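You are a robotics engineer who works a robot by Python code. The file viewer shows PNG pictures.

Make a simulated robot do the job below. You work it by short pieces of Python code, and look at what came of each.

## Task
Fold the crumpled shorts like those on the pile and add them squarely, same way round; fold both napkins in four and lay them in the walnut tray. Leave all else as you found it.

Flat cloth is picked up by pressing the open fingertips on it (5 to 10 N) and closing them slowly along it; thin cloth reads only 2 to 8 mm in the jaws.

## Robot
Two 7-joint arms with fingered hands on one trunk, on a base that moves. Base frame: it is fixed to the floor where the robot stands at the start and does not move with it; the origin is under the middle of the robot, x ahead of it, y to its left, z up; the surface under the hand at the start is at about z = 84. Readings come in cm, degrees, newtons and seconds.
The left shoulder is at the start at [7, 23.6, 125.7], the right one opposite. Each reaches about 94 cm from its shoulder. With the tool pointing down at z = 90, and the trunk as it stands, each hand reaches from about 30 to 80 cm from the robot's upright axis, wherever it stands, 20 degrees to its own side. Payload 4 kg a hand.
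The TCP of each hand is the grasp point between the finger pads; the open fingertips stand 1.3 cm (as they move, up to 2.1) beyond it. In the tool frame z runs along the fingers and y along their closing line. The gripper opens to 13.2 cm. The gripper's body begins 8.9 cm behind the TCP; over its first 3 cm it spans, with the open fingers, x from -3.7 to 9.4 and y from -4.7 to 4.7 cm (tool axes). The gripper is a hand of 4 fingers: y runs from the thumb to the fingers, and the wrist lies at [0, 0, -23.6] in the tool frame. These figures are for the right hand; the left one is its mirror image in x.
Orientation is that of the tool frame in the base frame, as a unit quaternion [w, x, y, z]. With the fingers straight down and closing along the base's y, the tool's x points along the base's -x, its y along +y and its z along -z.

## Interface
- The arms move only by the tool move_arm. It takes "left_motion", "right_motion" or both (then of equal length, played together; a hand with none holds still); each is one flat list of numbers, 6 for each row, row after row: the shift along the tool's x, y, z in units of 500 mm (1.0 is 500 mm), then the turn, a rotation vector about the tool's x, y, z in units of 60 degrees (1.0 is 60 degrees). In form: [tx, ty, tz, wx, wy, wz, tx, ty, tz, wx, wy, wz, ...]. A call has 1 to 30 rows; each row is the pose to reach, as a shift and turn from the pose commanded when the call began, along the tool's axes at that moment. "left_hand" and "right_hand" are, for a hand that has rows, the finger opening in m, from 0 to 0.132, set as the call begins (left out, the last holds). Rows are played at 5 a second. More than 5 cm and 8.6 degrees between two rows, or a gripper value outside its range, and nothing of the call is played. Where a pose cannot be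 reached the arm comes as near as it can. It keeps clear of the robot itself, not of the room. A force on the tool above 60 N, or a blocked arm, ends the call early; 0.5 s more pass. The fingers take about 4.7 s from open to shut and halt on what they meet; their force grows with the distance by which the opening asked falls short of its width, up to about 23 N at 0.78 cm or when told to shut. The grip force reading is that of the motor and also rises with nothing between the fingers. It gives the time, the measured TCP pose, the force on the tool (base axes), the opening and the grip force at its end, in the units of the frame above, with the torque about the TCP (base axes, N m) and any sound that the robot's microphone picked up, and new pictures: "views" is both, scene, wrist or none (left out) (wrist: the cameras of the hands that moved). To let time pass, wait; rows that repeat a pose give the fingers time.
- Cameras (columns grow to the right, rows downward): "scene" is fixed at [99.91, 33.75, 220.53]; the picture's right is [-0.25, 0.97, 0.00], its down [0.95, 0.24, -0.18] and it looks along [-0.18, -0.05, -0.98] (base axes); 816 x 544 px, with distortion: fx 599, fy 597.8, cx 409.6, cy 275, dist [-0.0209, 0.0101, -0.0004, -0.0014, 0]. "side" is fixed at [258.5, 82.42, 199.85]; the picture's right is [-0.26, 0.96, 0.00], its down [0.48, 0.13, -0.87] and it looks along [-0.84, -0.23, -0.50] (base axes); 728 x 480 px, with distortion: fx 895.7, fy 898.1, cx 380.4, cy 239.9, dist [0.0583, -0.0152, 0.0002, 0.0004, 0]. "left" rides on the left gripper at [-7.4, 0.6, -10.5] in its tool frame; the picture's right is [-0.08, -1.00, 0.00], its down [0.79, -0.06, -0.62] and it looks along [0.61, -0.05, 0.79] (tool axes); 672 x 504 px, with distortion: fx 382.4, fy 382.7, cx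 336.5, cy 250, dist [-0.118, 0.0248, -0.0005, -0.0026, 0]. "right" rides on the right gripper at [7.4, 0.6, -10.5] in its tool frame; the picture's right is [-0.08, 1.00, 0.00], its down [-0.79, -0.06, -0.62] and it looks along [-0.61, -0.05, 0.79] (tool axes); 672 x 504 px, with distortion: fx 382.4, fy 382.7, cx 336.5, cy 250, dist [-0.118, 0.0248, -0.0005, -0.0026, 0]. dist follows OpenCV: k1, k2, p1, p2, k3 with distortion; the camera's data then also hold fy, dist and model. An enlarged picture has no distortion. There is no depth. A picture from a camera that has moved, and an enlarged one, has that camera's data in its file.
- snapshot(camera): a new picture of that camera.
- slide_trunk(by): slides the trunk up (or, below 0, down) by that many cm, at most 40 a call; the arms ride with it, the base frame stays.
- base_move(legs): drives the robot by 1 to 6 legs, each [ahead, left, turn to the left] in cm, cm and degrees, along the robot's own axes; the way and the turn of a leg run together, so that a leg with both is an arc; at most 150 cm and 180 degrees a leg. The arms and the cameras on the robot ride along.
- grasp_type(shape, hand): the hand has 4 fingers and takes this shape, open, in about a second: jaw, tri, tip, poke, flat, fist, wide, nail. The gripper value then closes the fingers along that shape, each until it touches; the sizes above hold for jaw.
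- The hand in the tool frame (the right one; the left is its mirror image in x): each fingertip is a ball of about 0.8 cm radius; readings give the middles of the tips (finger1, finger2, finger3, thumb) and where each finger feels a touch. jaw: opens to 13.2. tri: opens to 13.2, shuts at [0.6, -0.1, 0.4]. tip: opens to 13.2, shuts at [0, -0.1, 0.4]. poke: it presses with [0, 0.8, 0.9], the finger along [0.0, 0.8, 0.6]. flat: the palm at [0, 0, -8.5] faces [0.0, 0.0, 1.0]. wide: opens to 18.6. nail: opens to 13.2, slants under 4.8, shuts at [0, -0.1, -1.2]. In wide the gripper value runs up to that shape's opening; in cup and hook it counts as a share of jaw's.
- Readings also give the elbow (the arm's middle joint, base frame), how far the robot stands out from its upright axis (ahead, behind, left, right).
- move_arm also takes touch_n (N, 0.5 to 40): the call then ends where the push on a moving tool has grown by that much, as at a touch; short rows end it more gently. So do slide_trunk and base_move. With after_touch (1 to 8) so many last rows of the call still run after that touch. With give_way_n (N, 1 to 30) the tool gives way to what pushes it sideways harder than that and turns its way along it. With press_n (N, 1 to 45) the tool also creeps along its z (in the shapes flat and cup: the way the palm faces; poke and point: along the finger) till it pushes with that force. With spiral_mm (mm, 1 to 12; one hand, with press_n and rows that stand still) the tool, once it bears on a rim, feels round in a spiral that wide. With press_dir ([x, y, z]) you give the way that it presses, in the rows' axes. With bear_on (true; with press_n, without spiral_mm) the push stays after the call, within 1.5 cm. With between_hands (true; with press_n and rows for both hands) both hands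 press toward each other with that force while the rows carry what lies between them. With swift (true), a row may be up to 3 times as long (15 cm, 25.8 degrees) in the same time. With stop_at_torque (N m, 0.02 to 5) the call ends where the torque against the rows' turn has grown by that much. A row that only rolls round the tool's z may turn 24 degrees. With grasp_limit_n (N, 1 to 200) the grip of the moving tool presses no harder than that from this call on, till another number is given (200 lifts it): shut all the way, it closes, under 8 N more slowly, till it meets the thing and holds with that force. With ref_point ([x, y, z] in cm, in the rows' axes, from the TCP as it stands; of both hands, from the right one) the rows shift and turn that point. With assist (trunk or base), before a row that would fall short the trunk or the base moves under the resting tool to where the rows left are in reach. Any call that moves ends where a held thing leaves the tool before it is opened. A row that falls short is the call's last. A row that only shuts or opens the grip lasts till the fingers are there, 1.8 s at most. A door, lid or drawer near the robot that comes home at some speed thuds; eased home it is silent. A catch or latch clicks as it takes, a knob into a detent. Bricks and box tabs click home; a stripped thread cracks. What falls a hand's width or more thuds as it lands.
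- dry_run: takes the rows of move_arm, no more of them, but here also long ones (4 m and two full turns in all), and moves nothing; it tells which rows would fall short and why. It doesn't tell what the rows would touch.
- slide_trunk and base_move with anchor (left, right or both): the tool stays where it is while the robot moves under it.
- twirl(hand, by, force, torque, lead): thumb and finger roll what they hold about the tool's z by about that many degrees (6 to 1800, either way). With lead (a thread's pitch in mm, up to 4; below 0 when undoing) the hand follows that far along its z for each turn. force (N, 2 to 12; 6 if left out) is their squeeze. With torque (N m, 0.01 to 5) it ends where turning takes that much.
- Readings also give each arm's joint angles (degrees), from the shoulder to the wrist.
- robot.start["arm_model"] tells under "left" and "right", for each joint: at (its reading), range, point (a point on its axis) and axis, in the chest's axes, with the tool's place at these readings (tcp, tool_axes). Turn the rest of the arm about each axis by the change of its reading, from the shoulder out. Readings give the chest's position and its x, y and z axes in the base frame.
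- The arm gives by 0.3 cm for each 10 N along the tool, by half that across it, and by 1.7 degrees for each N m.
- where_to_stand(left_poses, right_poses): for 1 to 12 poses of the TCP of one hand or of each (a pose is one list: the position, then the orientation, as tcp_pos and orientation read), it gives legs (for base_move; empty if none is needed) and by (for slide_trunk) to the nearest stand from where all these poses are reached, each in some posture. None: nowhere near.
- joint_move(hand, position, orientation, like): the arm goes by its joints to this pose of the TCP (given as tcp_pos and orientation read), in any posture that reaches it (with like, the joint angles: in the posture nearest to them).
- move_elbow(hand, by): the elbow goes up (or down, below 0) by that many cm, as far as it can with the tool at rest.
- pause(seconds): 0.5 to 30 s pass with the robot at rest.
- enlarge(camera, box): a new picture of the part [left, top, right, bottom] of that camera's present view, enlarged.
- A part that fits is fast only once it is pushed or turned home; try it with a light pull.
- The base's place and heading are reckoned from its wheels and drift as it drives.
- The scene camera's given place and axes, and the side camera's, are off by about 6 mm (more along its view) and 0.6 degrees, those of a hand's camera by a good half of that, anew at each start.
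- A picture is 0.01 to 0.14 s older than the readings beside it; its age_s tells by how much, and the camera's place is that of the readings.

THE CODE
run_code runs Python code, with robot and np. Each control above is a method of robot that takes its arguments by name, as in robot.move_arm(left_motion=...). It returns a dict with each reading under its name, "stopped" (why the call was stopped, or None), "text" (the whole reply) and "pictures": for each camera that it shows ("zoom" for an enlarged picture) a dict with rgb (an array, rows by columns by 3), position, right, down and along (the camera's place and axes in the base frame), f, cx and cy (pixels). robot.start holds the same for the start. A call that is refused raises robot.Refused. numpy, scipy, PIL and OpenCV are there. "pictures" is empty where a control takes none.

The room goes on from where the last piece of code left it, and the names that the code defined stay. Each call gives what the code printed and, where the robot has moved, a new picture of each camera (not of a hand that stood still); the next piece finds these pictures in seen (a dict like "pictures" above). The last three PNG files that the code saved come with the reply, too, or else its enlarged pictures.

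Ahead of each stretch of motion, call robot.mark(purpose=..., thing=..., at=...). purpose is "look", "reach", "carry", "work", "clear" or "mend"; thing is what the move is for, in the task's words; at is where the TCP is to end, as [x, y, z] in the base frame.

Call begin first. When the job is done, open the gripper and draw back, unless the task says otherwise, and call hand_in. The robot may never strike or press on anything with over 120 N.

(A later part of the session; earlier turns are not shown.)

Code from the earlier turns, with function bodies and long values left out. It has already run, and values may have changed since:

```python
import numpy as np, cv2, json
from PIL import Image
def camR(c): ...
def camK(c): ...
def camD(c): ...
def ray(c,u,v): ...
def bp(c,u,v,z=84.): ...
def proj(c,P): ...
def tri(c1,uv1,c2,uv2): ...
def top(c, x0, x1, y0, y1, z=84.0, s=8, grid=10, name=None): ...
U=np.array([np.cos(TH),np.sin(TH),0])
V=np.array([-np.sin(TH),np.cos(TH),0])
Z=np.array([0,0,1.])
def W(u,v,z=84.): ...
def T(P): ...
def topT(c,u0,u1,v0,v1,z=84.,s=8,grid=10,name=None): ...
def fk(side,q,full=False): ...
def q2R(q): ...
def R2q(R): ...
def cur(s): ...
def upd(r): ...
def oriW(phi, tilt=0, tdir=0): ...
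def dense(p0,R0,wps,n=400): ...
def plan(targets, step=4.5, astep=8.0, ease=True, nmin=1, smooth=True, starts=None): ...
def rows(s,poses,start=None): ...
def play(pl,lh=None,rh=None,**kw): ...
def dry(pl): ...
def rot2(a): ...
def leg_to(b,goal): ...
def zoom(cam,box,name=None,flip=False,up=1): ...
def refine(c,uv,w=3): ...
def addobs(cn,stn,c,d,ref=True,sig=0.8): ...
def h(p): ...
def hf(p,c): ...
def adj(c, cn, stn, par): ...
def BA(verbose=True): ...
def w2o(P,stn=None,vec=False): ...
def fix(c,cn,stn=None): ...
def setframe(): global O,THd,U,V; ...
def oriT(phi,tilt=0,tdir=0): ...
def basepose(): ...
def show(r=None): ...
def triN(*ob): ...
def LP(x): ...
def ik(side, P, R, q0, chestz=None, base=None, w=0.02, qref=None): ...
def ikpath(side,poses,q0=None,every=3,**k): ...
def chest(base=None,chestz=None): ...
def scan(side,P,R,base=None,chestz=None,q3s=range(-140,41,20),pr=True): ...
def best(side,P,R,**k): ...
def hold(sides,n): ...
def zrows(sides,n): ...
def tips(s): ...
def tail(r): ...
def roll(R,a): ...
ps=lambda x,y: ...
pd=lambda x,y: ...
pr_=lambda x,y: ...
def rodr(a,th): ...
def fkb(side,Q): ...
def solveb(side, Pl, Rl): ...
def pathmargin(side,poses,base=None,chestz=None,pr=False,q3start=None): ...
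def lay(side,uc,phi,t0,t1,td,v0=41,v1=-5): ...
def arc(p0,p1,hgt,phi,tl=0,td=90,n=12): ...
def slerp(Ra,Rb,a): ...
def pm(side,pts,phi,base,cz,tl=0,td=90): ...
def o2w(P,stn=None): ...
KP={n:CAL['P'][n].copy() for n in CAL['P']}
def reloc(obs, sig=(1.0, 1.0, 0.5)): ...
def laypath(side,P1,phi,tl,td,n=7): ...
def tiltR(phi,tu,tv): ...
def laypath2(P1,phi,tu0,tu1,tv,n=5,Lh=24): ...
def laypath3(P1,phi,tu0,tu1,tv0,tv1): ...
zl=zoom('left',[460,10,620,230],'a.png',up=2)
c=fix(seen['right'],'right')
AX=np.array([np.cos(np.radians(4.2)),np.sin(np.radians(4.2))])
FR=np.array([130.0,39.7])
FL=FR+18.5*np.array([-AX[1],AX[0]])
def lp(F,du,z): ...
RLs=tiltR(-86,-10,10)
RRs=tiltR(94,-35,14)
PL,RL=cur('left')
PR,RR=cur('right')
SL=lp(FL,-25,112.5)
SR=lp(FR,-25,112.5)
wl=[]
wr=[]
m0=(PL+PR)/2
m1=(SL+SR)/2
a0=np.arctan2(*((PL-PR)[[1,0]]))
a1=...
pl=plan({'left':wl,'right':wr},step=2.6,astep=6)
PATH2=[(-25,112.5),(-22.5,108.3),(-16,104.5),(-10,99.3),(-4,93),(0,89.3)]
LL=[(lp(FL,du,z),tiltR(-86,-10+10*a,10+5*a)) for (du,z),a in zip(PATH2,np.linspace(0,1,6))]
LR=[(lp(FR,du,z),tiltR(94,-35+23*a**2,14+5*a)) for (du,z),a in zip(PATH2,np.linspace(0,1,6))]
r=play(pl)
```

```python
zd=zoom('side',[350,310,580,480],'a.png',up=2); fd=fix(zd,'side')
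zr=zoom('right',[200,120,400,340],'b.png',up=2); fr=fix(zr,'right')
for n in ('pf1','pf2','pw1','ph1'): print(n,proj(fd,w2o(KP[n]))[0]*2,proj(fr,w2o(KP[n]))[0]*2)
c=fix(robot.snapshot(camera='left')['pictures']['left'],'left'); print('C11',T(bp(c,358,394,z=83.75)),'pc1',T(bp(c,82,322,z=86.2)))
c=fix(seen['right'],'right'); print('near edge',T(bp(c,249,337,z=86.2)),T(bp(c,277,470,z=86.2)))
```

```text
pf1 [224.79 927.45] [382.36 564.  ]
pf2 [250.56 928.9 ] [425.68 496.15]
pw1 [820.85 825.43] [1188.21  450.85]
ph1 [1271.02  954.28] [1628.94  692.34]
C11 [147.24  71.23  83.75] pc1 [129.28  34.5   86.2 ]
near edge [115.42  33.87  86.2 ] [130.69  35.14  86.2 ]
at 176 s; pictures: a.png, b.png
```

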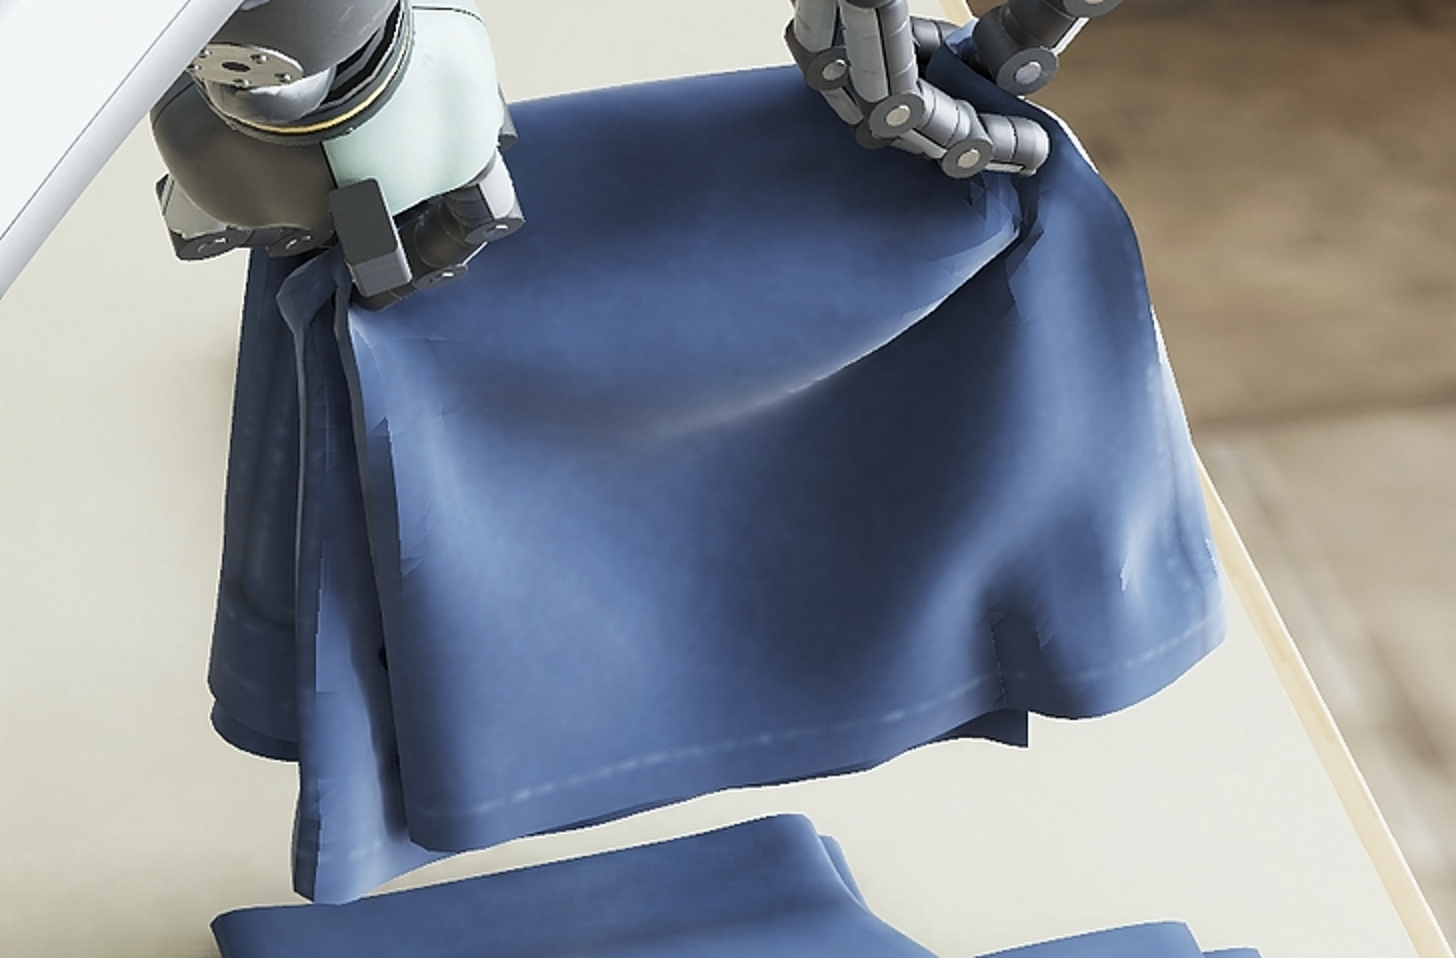

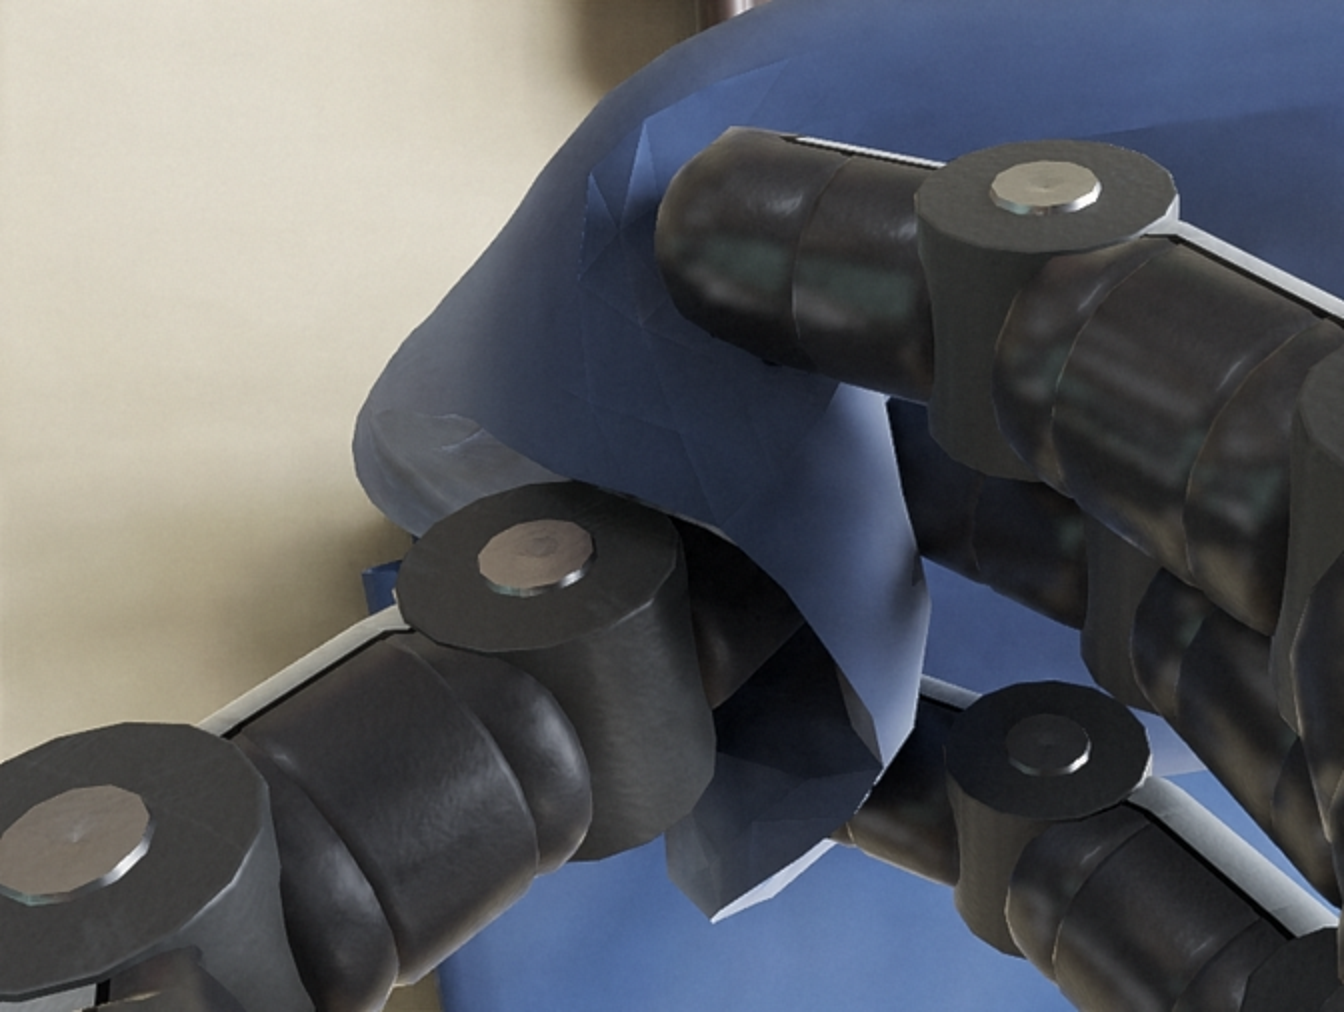

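```python
FR=np.array([130.0,39.5]); FL=FR+18.2*np.array([-AX[1],AX[0]])
PATH2=[(-24.6,107.3),(-21.8,103.8),(-15.5,101),(-9,96.8),(-3.6,92.2),(-0.5,89.8)]
A=np.linspace(0.1,1,6)
LL=[(lp(FL,du,z),tiltR(-86,-10+10*a,10+4*a)) for (du,z),a in zip(PATH2,A)]
LR=[(lp(FR,du,z),tiltR(93,-35+23*a**2,14+4*a)) for (du,z),a in zip(PATH2,A)]
pl=plan({'left':LL,'right':LR},step=2.2); d=dry(pl)
if 'every row' in d['text']:
    r=play(pl); show(r); print(tail(r))
    zd=zoom('side',[350,380,580,480],'a.png',up=2)
```

```text
18 rows; every row is in reach
left fingertips at the last pose, as now bent (base frame): [[158.3, 82.2, 89.9], [161.1, 82.1, 88.9], [162.1, 84.9, 90.3], [160.2, 83.5, 89.9]]
right fingertips at the last pose, as now bent (base frame): [[167.5, 65.5, 89.8], [168.7, 67.9, 89.3], [171.5, 67.7, 88.9], [169.7, 66.1, 89.2]]
t 180.5 stopped: None base [105.15 -11.85  62.89] chest z 133.42
  left T [128.27  57.55  90.01] phiT -85.6 tilt 14.0 F [-0.9, -2.2, 2.3] w 0.0 g 22.6 q [89.3, -0.5, -127.7, 44.0, -58.6, 11.6, -6.0] elb [106.07  34.86 131.1 ]
  right T [129.39  39.43  89.84] phiT 91.0 tilt 21.8 F [-3.9, 0.5, 2.7] w 0.05 g 22.2 q [87.1, 18.9, -112.4, 90.1, -44.9, -6.1, 129.1] elb [152.43   9.58 130.49]
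["left joints allow a turn about the tool's z of: [180.0, -360.0]", "right joints allow a turn about the tool's z of: [60.0, -320.0]"]
at 180 s; pictures: scene, right, left, side, a.png
```

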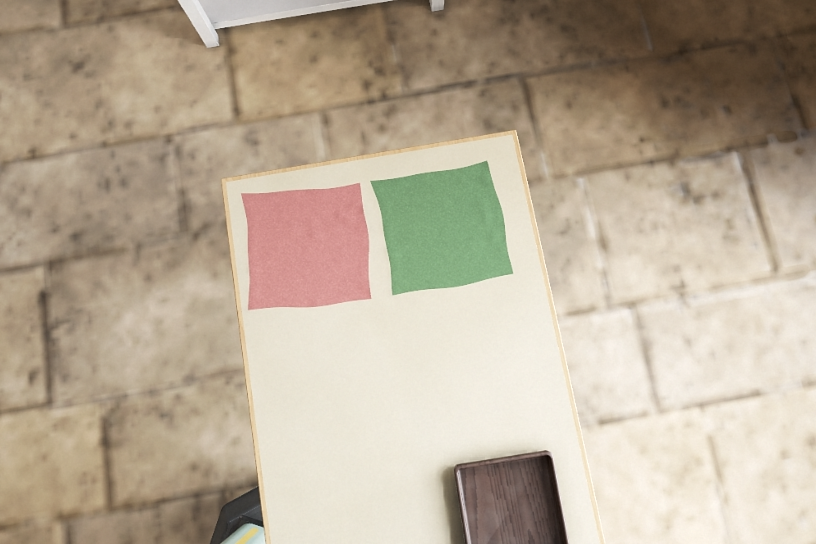

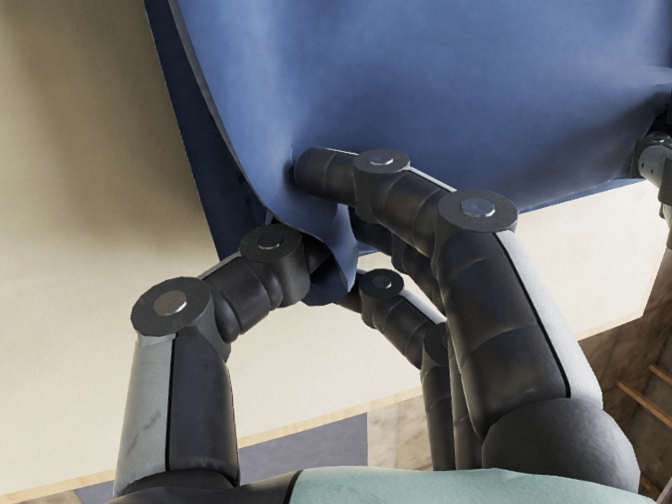

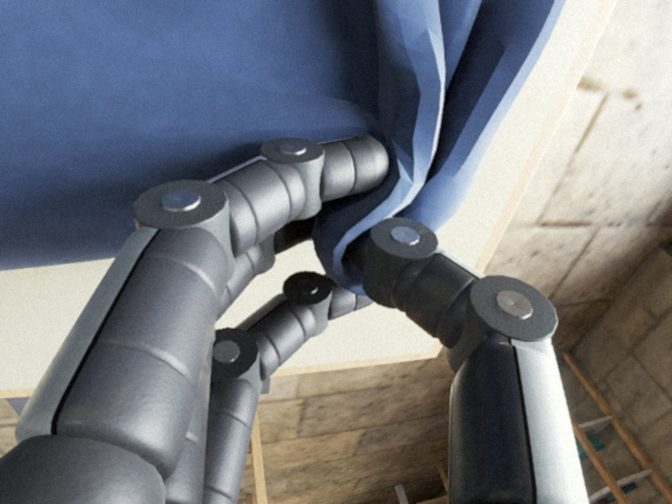

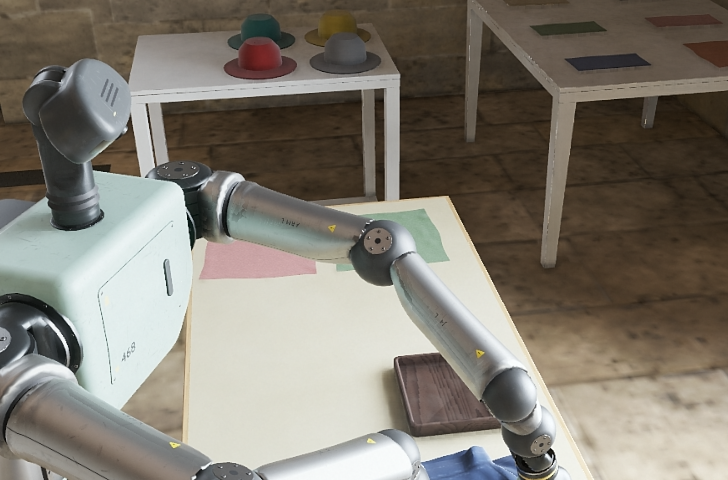

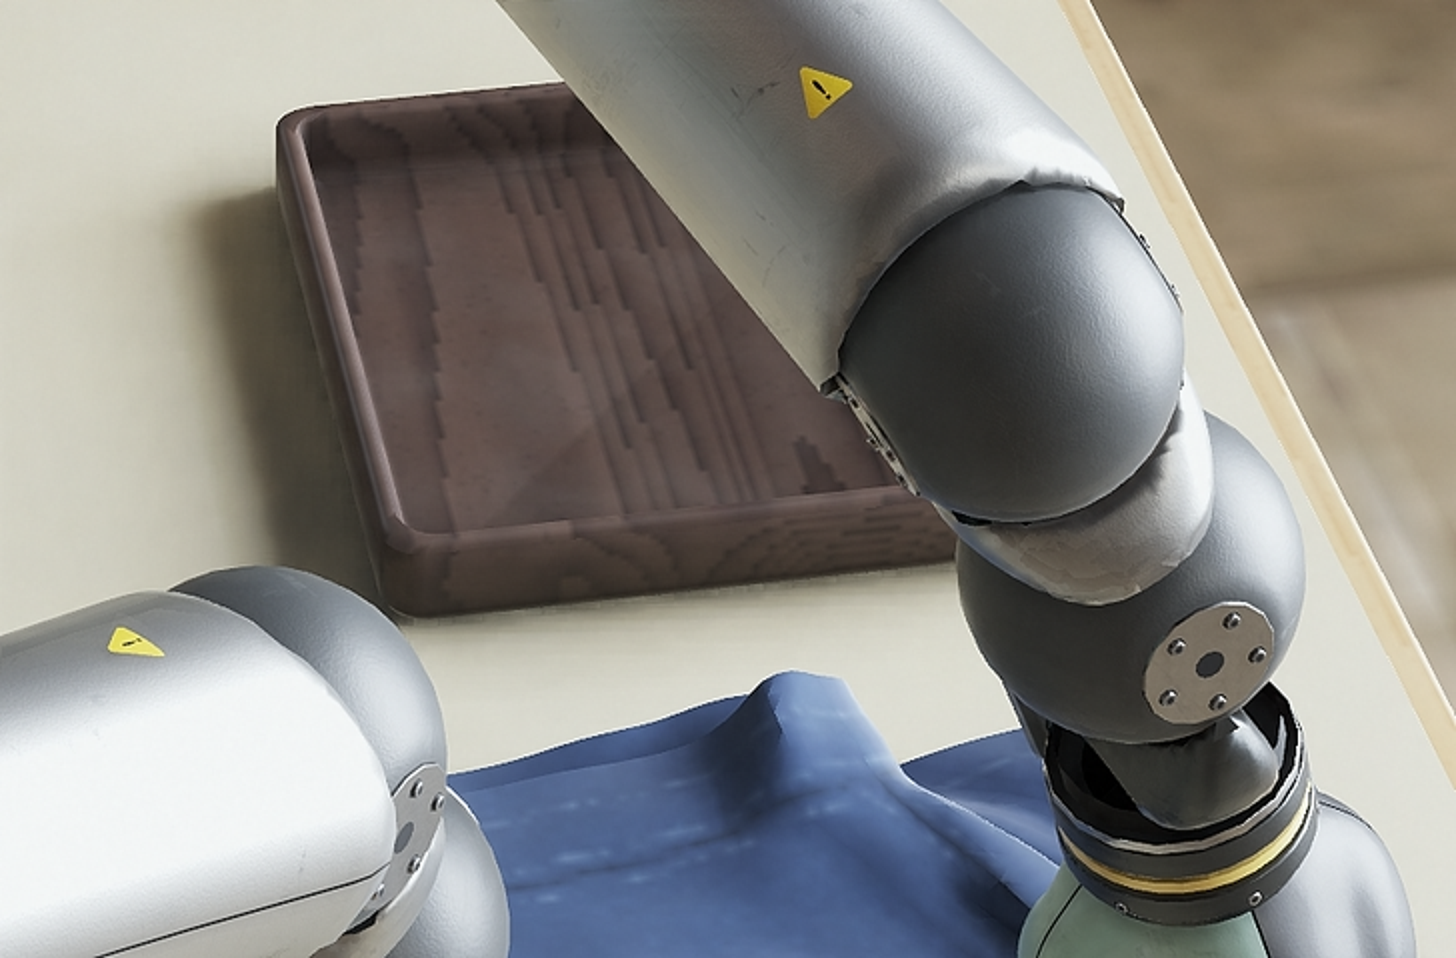

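```python
cr=fix(robot.snapshot(camera='right')['pictures']['right'],'right'); cl=fix(robot.snapshot(camera='left')['pictures']['left'],'left')
out=np.array([[105.67,33.46],[132.62,36.23],[130.55,63.09],[108.47,53.2],[104.62,52.74],[105.67,33.46]]); leg=np.array([[111.96,65.05],[128,64.8]])
def overlay(c,polys,z,col=(255,0,0)):
    im=np.ascontiguousarray(c['rgb']).copy()
    for o in polys:
        for a,b in zip(o[:-1],o[1:]):
            pts=proj(c,[W(*(a+(b-a)*t),z) for t in np.linspace(0,1,40)])
            for p in pts:
                if 0<=p[0]<im.shape[1] and 0<=p[1]<im.shape[0]: cv2.circle(im,(int(p[0]),int(p[1])),1,col,-1)
    return im
im=np.hstack([overlay(cr,[out,leg],86),overlay(cl,[out,leg],86)]); Image.fromarray(im).save('a.png')
fd=fix(zd,'side'); Image.fromarray(overlay(fd,[out,leg],86.1)).resize((1456,958)).save('b.png')
```

```text
at 180 s; pictures: a.png, b.png
```

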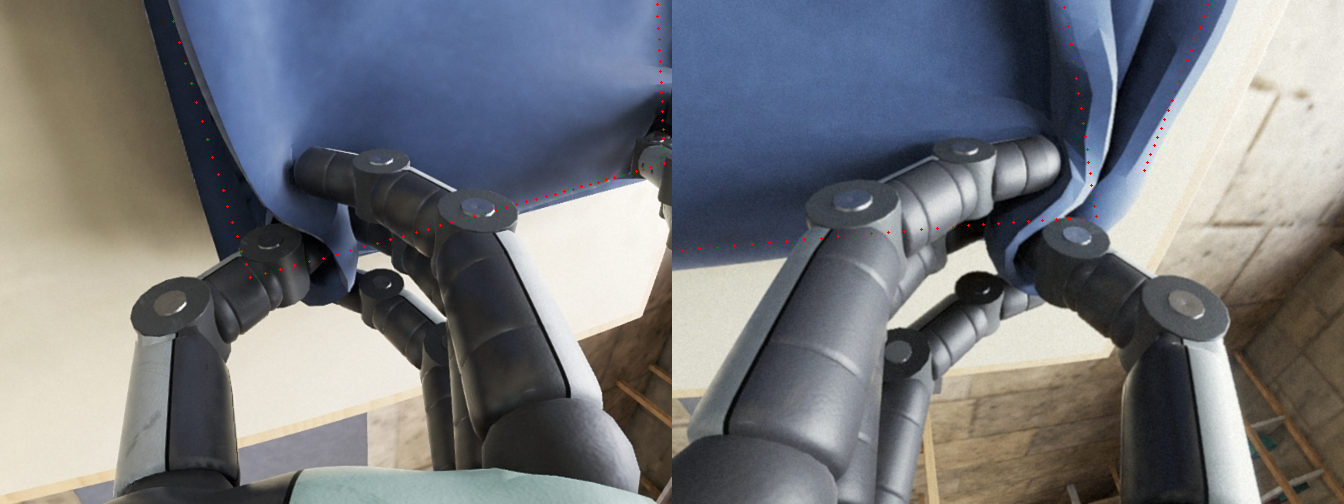

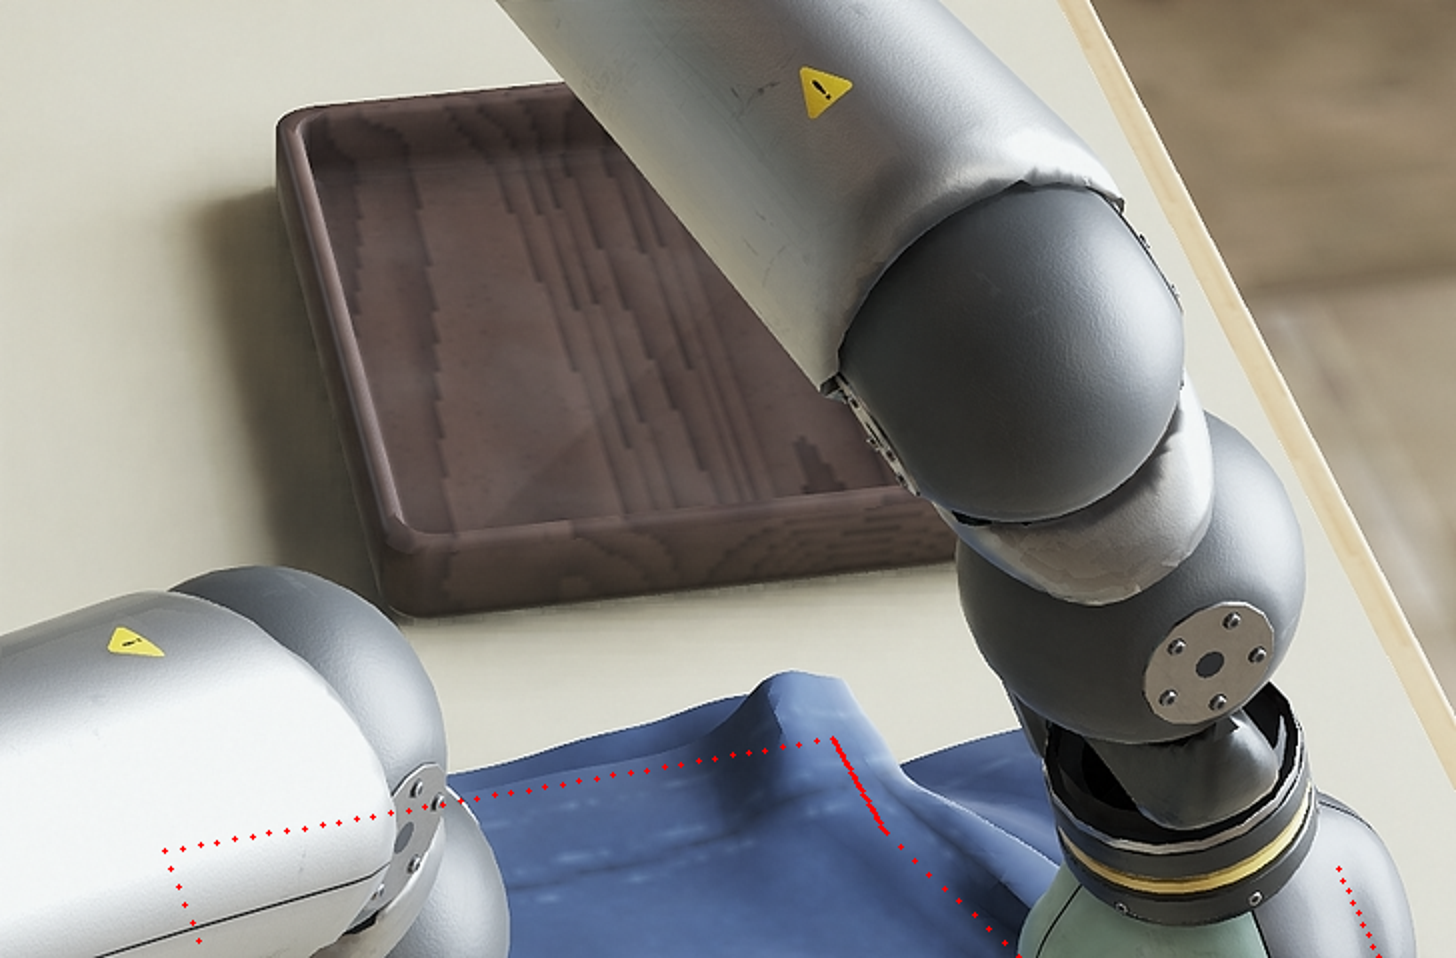

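```python
robot.mark(purpose='clear',thing='shorts: let go on the pile',at=LP(W(108,33,112)))
PL,RL=cur('left'); PR,RR=cur('right'); N3=U*-AX[1]+V*AX[0]
wl=[(PL+N3*0.25*i+Z*min(0.6,0.15*i),RL) for i in range(1,11)]; wr=[(PR-N3*0.25*i+Z*min(0.6,0.15*i),RR) for i in range(1,11)]
p2=plan({'left':[(wl[-1][0]+5*Z-0.5*U,RL),(W(118,59,104),tiltR(-86,0,12)),(W(107,55,111),tiltR(-86,0,10))],'right':[(wr[-1][0]+5*Z-0.5*N3,RR),(W(120,35,104),tiltR(100,-10,10)),(W(108,32,111),tiltR(110,-5,8))]},step=3.5,starts={'left':wl[-1],'right':wr[-1]})
pl={'left':wl+p2['left'],'right':wr+p2['right']}
d=dry(pl)
if 'every row' in d['text']:
    r=play(pl,lh=5.6,rh=5.6); show(r); print(tail(r))
    zd=zoom('side',[350,380,580,480],'a.png',up=2)
```

```text
21 rows; every row is in reach
left fingertips at the last pose, as now bent (base frame): [[140.0, 71.0, 110.8], [142.7, 70.8, 109.9], [143.8, 73.7, 111.1], [141.9, 72.3, 110.7]]
right fingertips at the last pose, as now bent (base frame): [[151.7, 49.2, 110.6], [152.3, 51.8, 110.1], [154.9, 52.4, 110.4], [153.6, 50.5, 110.4]]
t 185.2 stopped: None base [105.15 -11.85  62.79] chest z 133.45
  left T [106.9   55.16 110.85] phiT -86.3 tilt 9.9 F [0.4, -0.2, 0.2] w 5.53 g 0.1 q [121.0, 39.5, -122.9, 95.0, -73.8, 12.4, -6.9] elb [ 81.5   37.04 146.71]
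  right T [107.98  31.95 110.74] phiT 109.7 tilt 9.4 F [-0.1, 0.2, -0.4] w 5.64 g 0.0 q [111.9, -8.9, -95.6, 97.0, -71.8, 13.0, 151.4] elb [136.41  15.43 145.79]
["left joints allow a turn about the tool's z of: [170.0, -180.0]", "right joints allow a turn about the tool's z of: [20.0, -190.0]"]
at 185 s; pictures: scene, right, left, side, a.png
```

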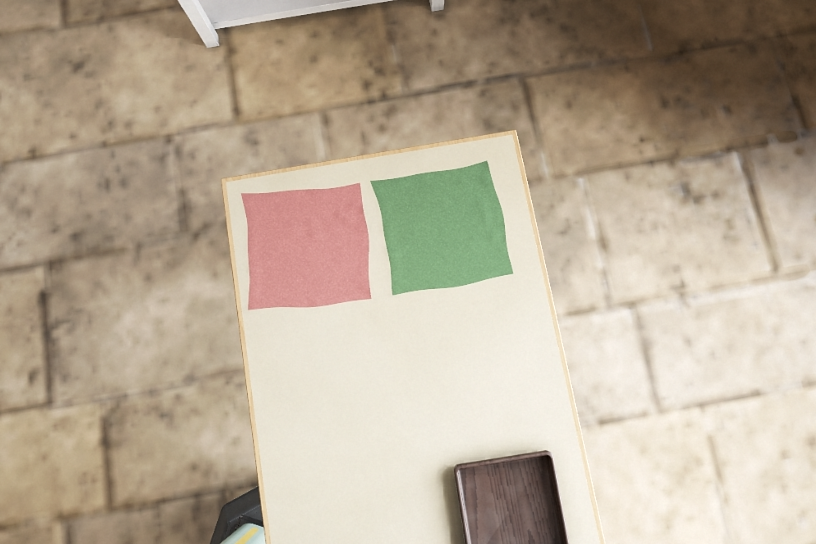

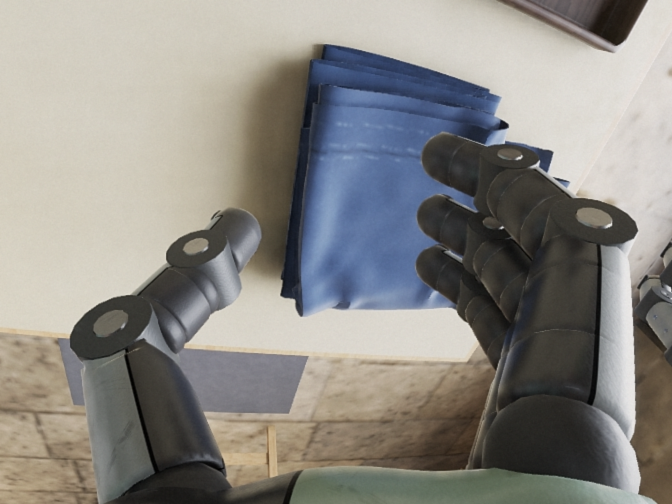

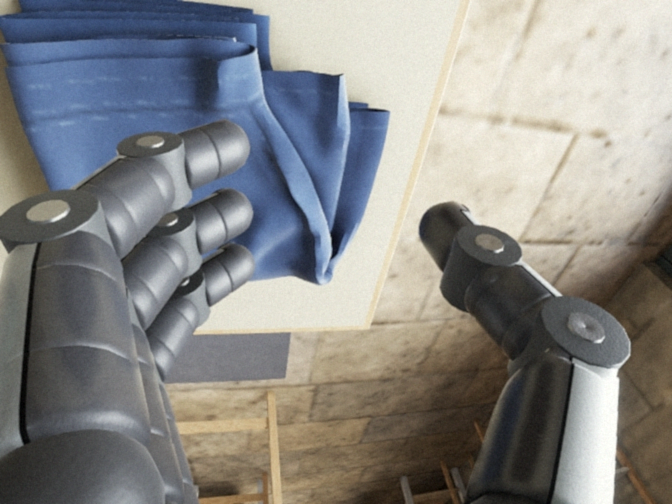

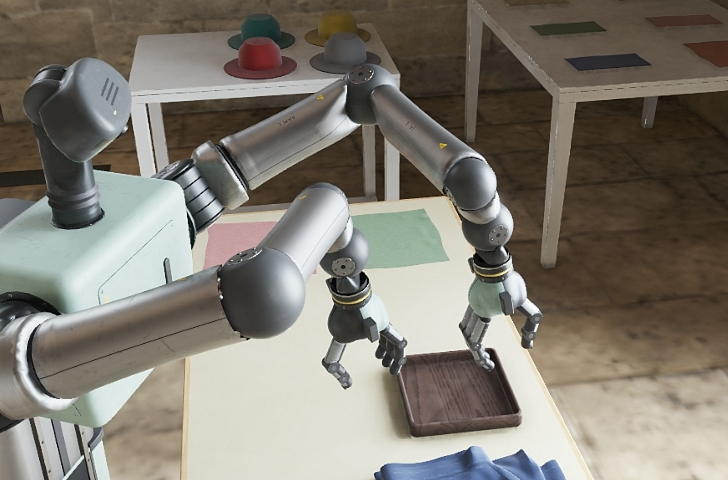

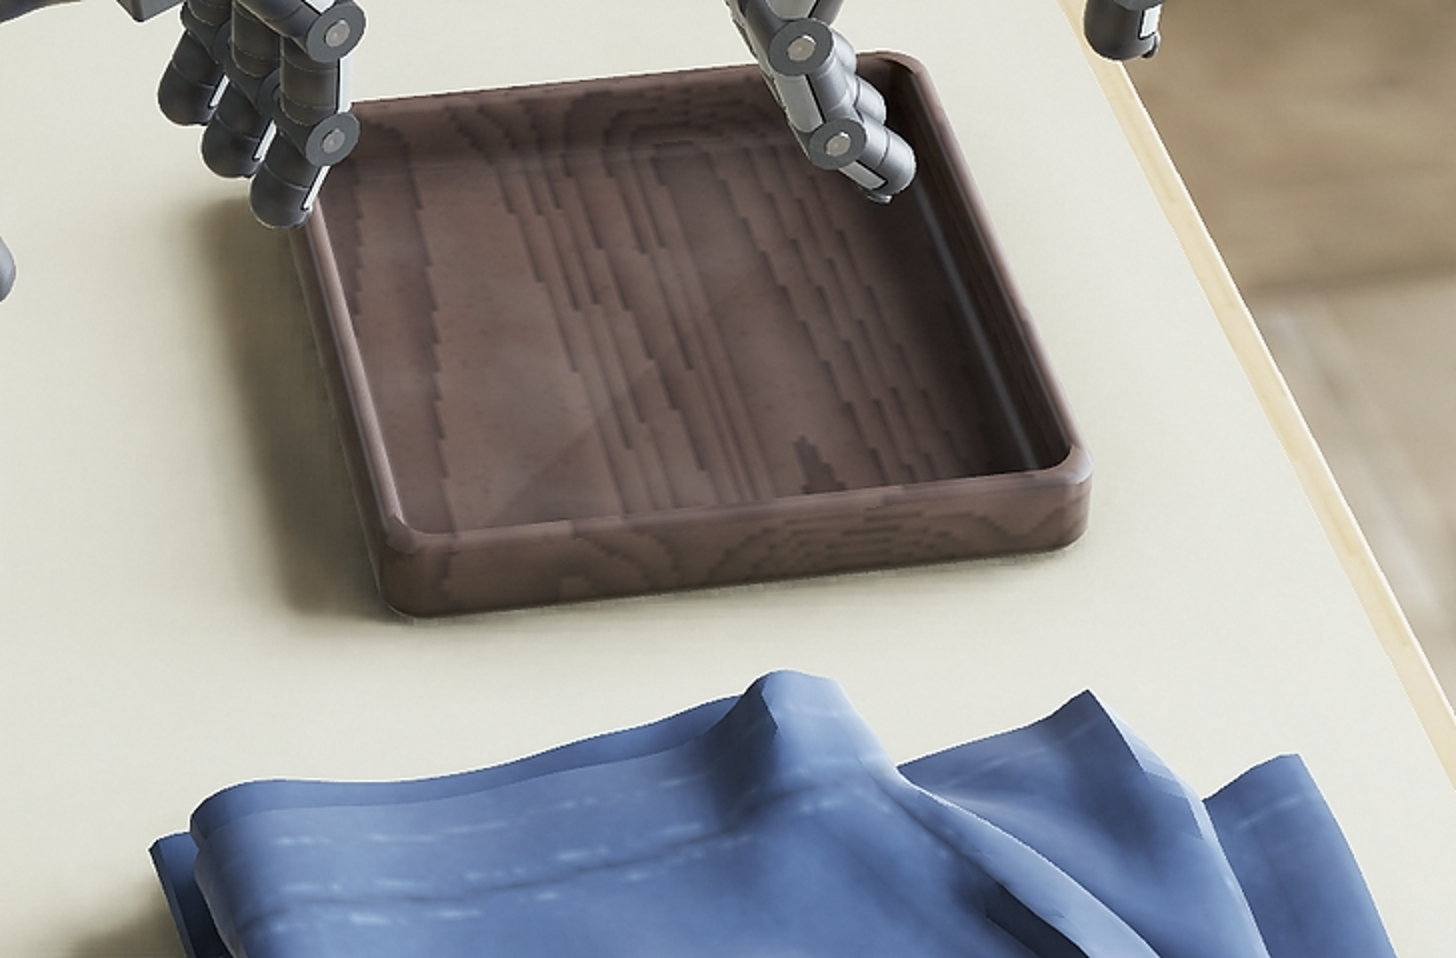

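```python
print(KP)
print(basepose())
```

```text
{'C00': array([ 65.26, -22.77,  83.72]), 'C01': array([35.25, 42.51, 83.78]), 'C10': array([198.26,  38.43,  83.76]), 'C11': array([168.1 , 103.66,  83.74]), 'g1': array([56.82, 11.74, 83.84]), 'g2': array([44.84, 37.52, 83.9 ]), 'g3': array([70.08, 49.83, 83.87]), 'g4': array([82.07, 23.95, 83.91]), 'p1': array([ 67.5 , -17.22,  83.84]), 'p2': array([57.88,  9.51, 83.86]), 'p3': array([84.01, 19.6 , 83.87]), 'p4': array([93.89, -7.1 , 83.93]), 'ph1': array([139.77,  83.13,  85.61]), 'ph2': array([139.53,  80.79,  85.93]), 'ph3': array([139.16,  81.55,  84.32]), 'pw1': array([138.25,  68.88,  86.1 ]), 'pw2': array([137.35,  69.69,  84.52]), 'pw3': array([137.68,  68.38,  83.95]), 'sA': array([108.42,  38.38,  85.43]), 'sB': array([129.44,  24.77,  84.82]), 'sC': array([112.16,  22.25,  84.23]), 'pf1': array([147.26,  51.8 ,  86.05]), 'pf2': array([145.52,  52.15,  84.41]), 'pc2': array([157.48,  89.12,  86.61]), 'pc1': array([170.59,  65.58,  86.2 ])}
[105.15 -11.85  62.79]
at 185 s; pictures: none, as the robot has not moved
```

```python
a=robot.snapshot(camera='right')['pictures']['right']; b=robot.snapshot(camera='left')['pictures']['left']
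sc=robot.snapshot(camera='scene')['pictures']['scene']; sd=robot.snapshot(camera='side')['pictures']['side']
Image.fromarray(np.hstack([a['rgb'],b['rgb']])).save('a.png')
Image.fromarray(sc['rgb']).resize((1632,1088),Image.BICUBIC).save('b.png')
Image.fromarray(sd['rgb']).resize((1456,960),Image.BICUBIC).save('c.png')
show()
```

```text
t 185.2 stopped: None base [105.15 -11.85  62.79] chest z 133.45
  left T [106.9   55.16 110.85] phiT -86.3 tilt 9.9 F [0.4, -0.2, 0.2] w 5.53 g 0.1 q [121.0, 39.5, -122.9, 95.0, -73.8, 12.4, -6.9] elb [ 81.5   37.04 146.71]
  right T [107.98  31.95 110.74] phiT 109.7 tilt 9.4 F [-0.1, 0.2, -0.4] w 5.64 g 0.0 q [111.9, -8.9, -95.6, 97.0, -71.8, 13.0, 151.4] elb [136.41  15.43 145.79]
at 185 s; pictures: a.png, b.png, c.png
```

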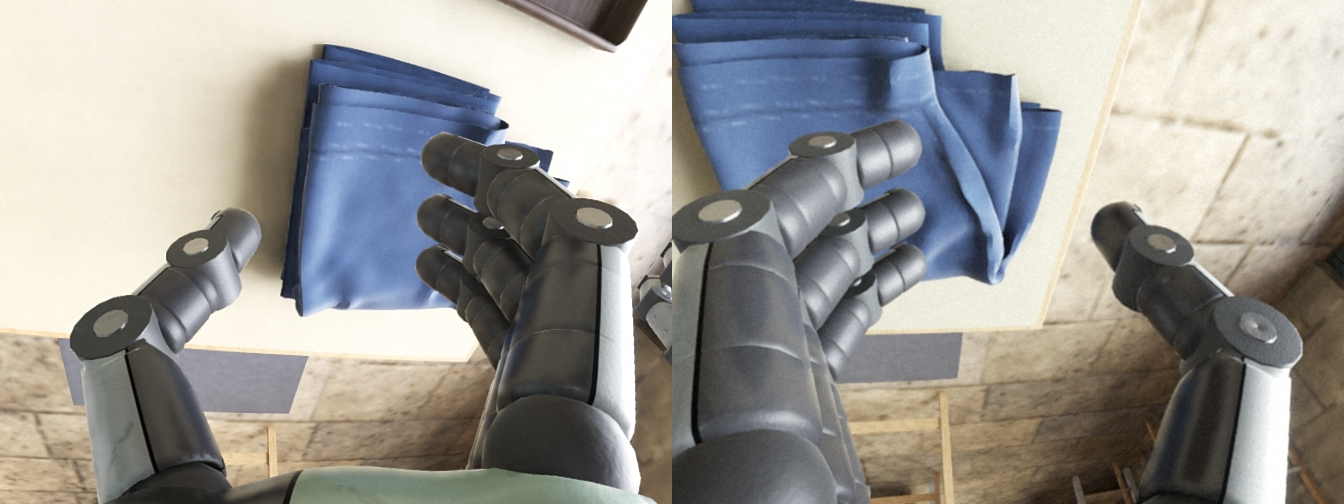

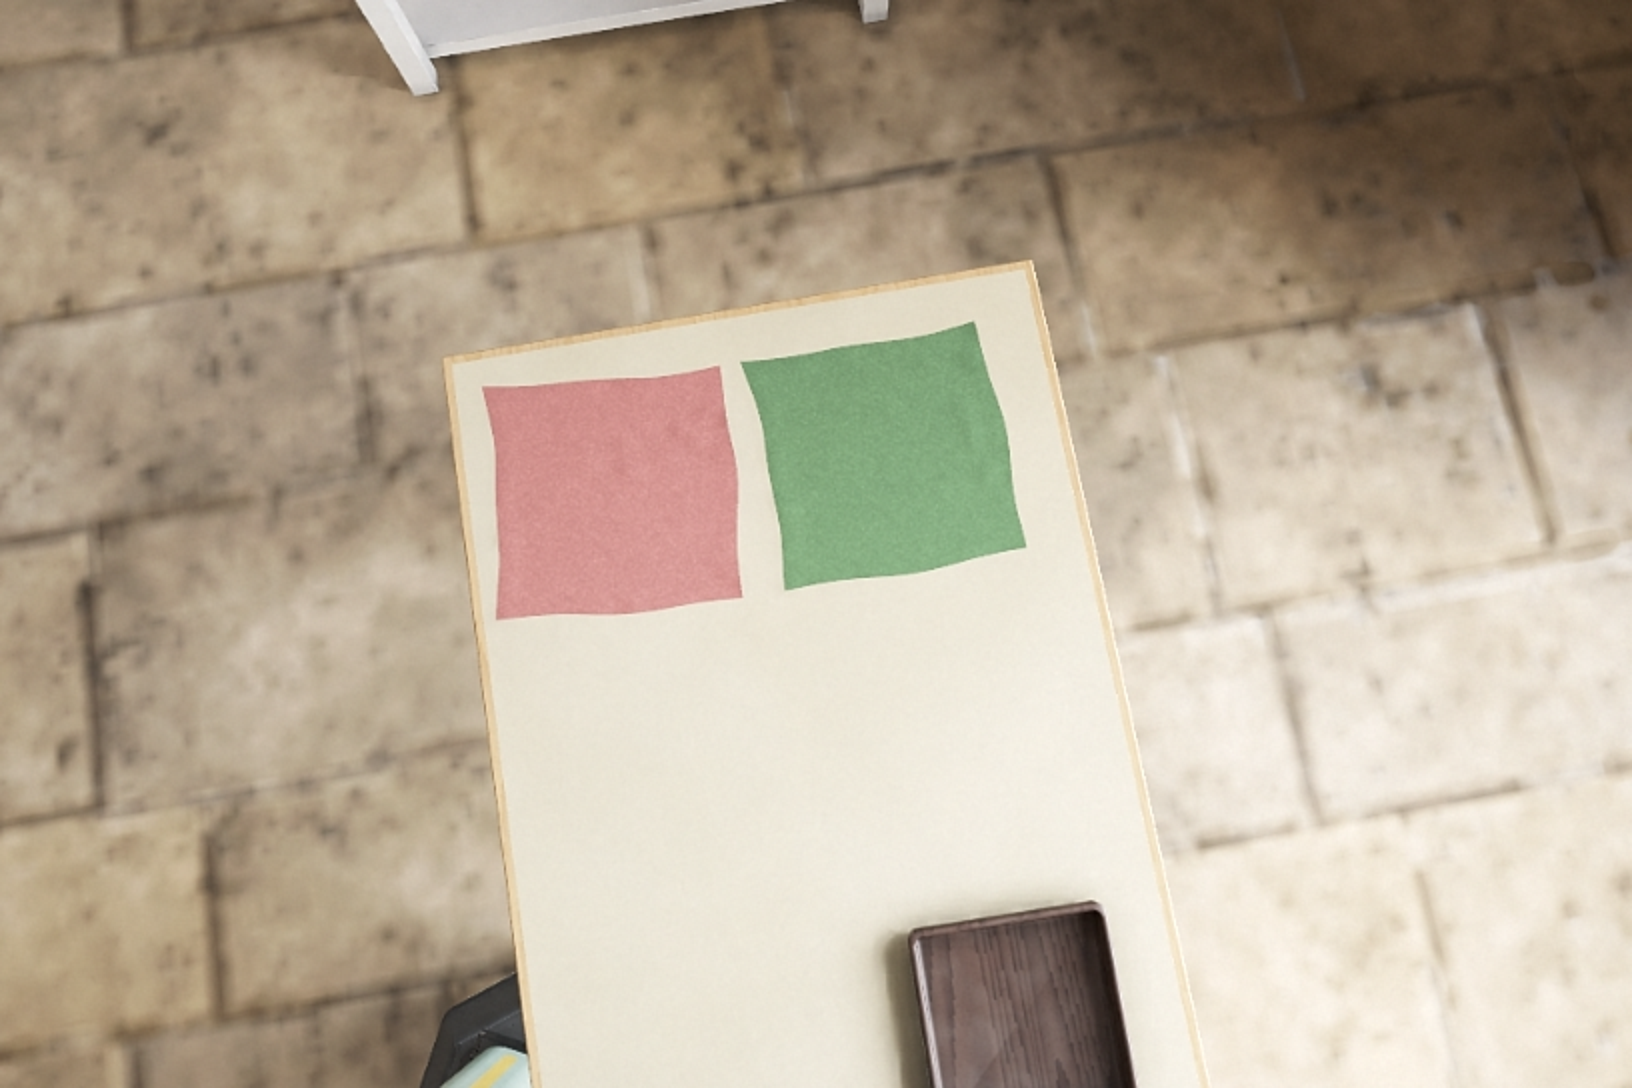

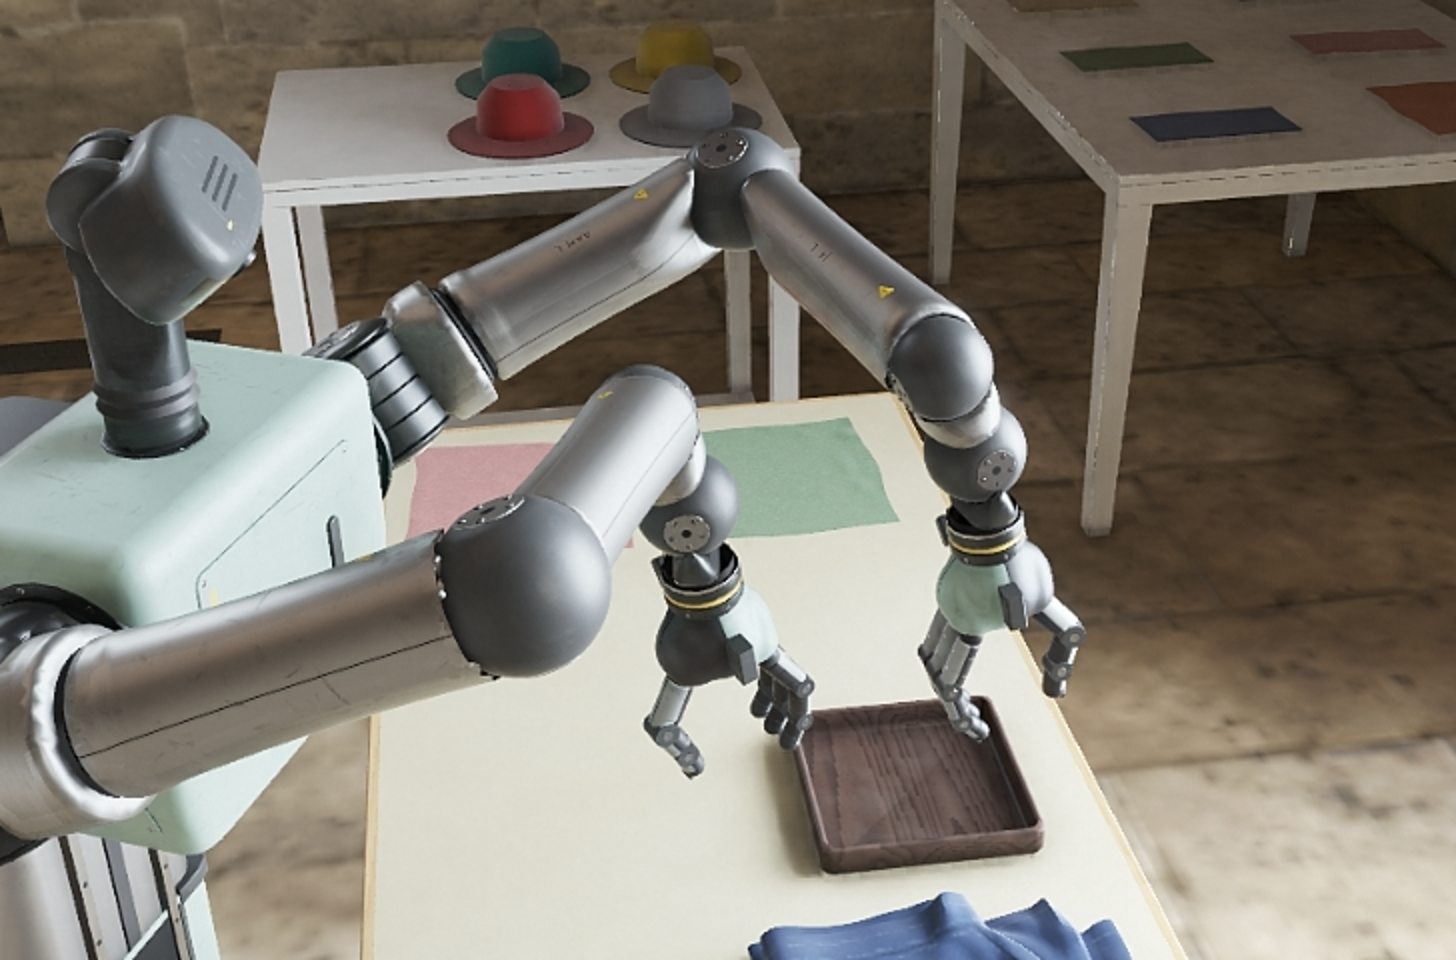

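```python
z1=zoom('left',[0,0,420,315],'a.png',up=2)
z2=zoom('right',[250,20,610,340],'b.png',up=2)
z3=zoom('side',[350,420,590,480],'c.png',up=2)
print(z1['rgb'].shape,z2['rgb'].shape,z3['rgb'].shape)
print(out,leg)
```

```text
(506, 672, 3) (506, 672, 3) (479, 728, 3)
[[105.67  33.46]
 [132.62  36.23]
 [130.55  63.09]
 [108.47  53.2 ]
 [104.62  52.74]
 [105.67  33.46]] [[111.96  65.05]
 [128.    64.8 ]]
at 185 s; pictures: a.png, b.png, c.png
```

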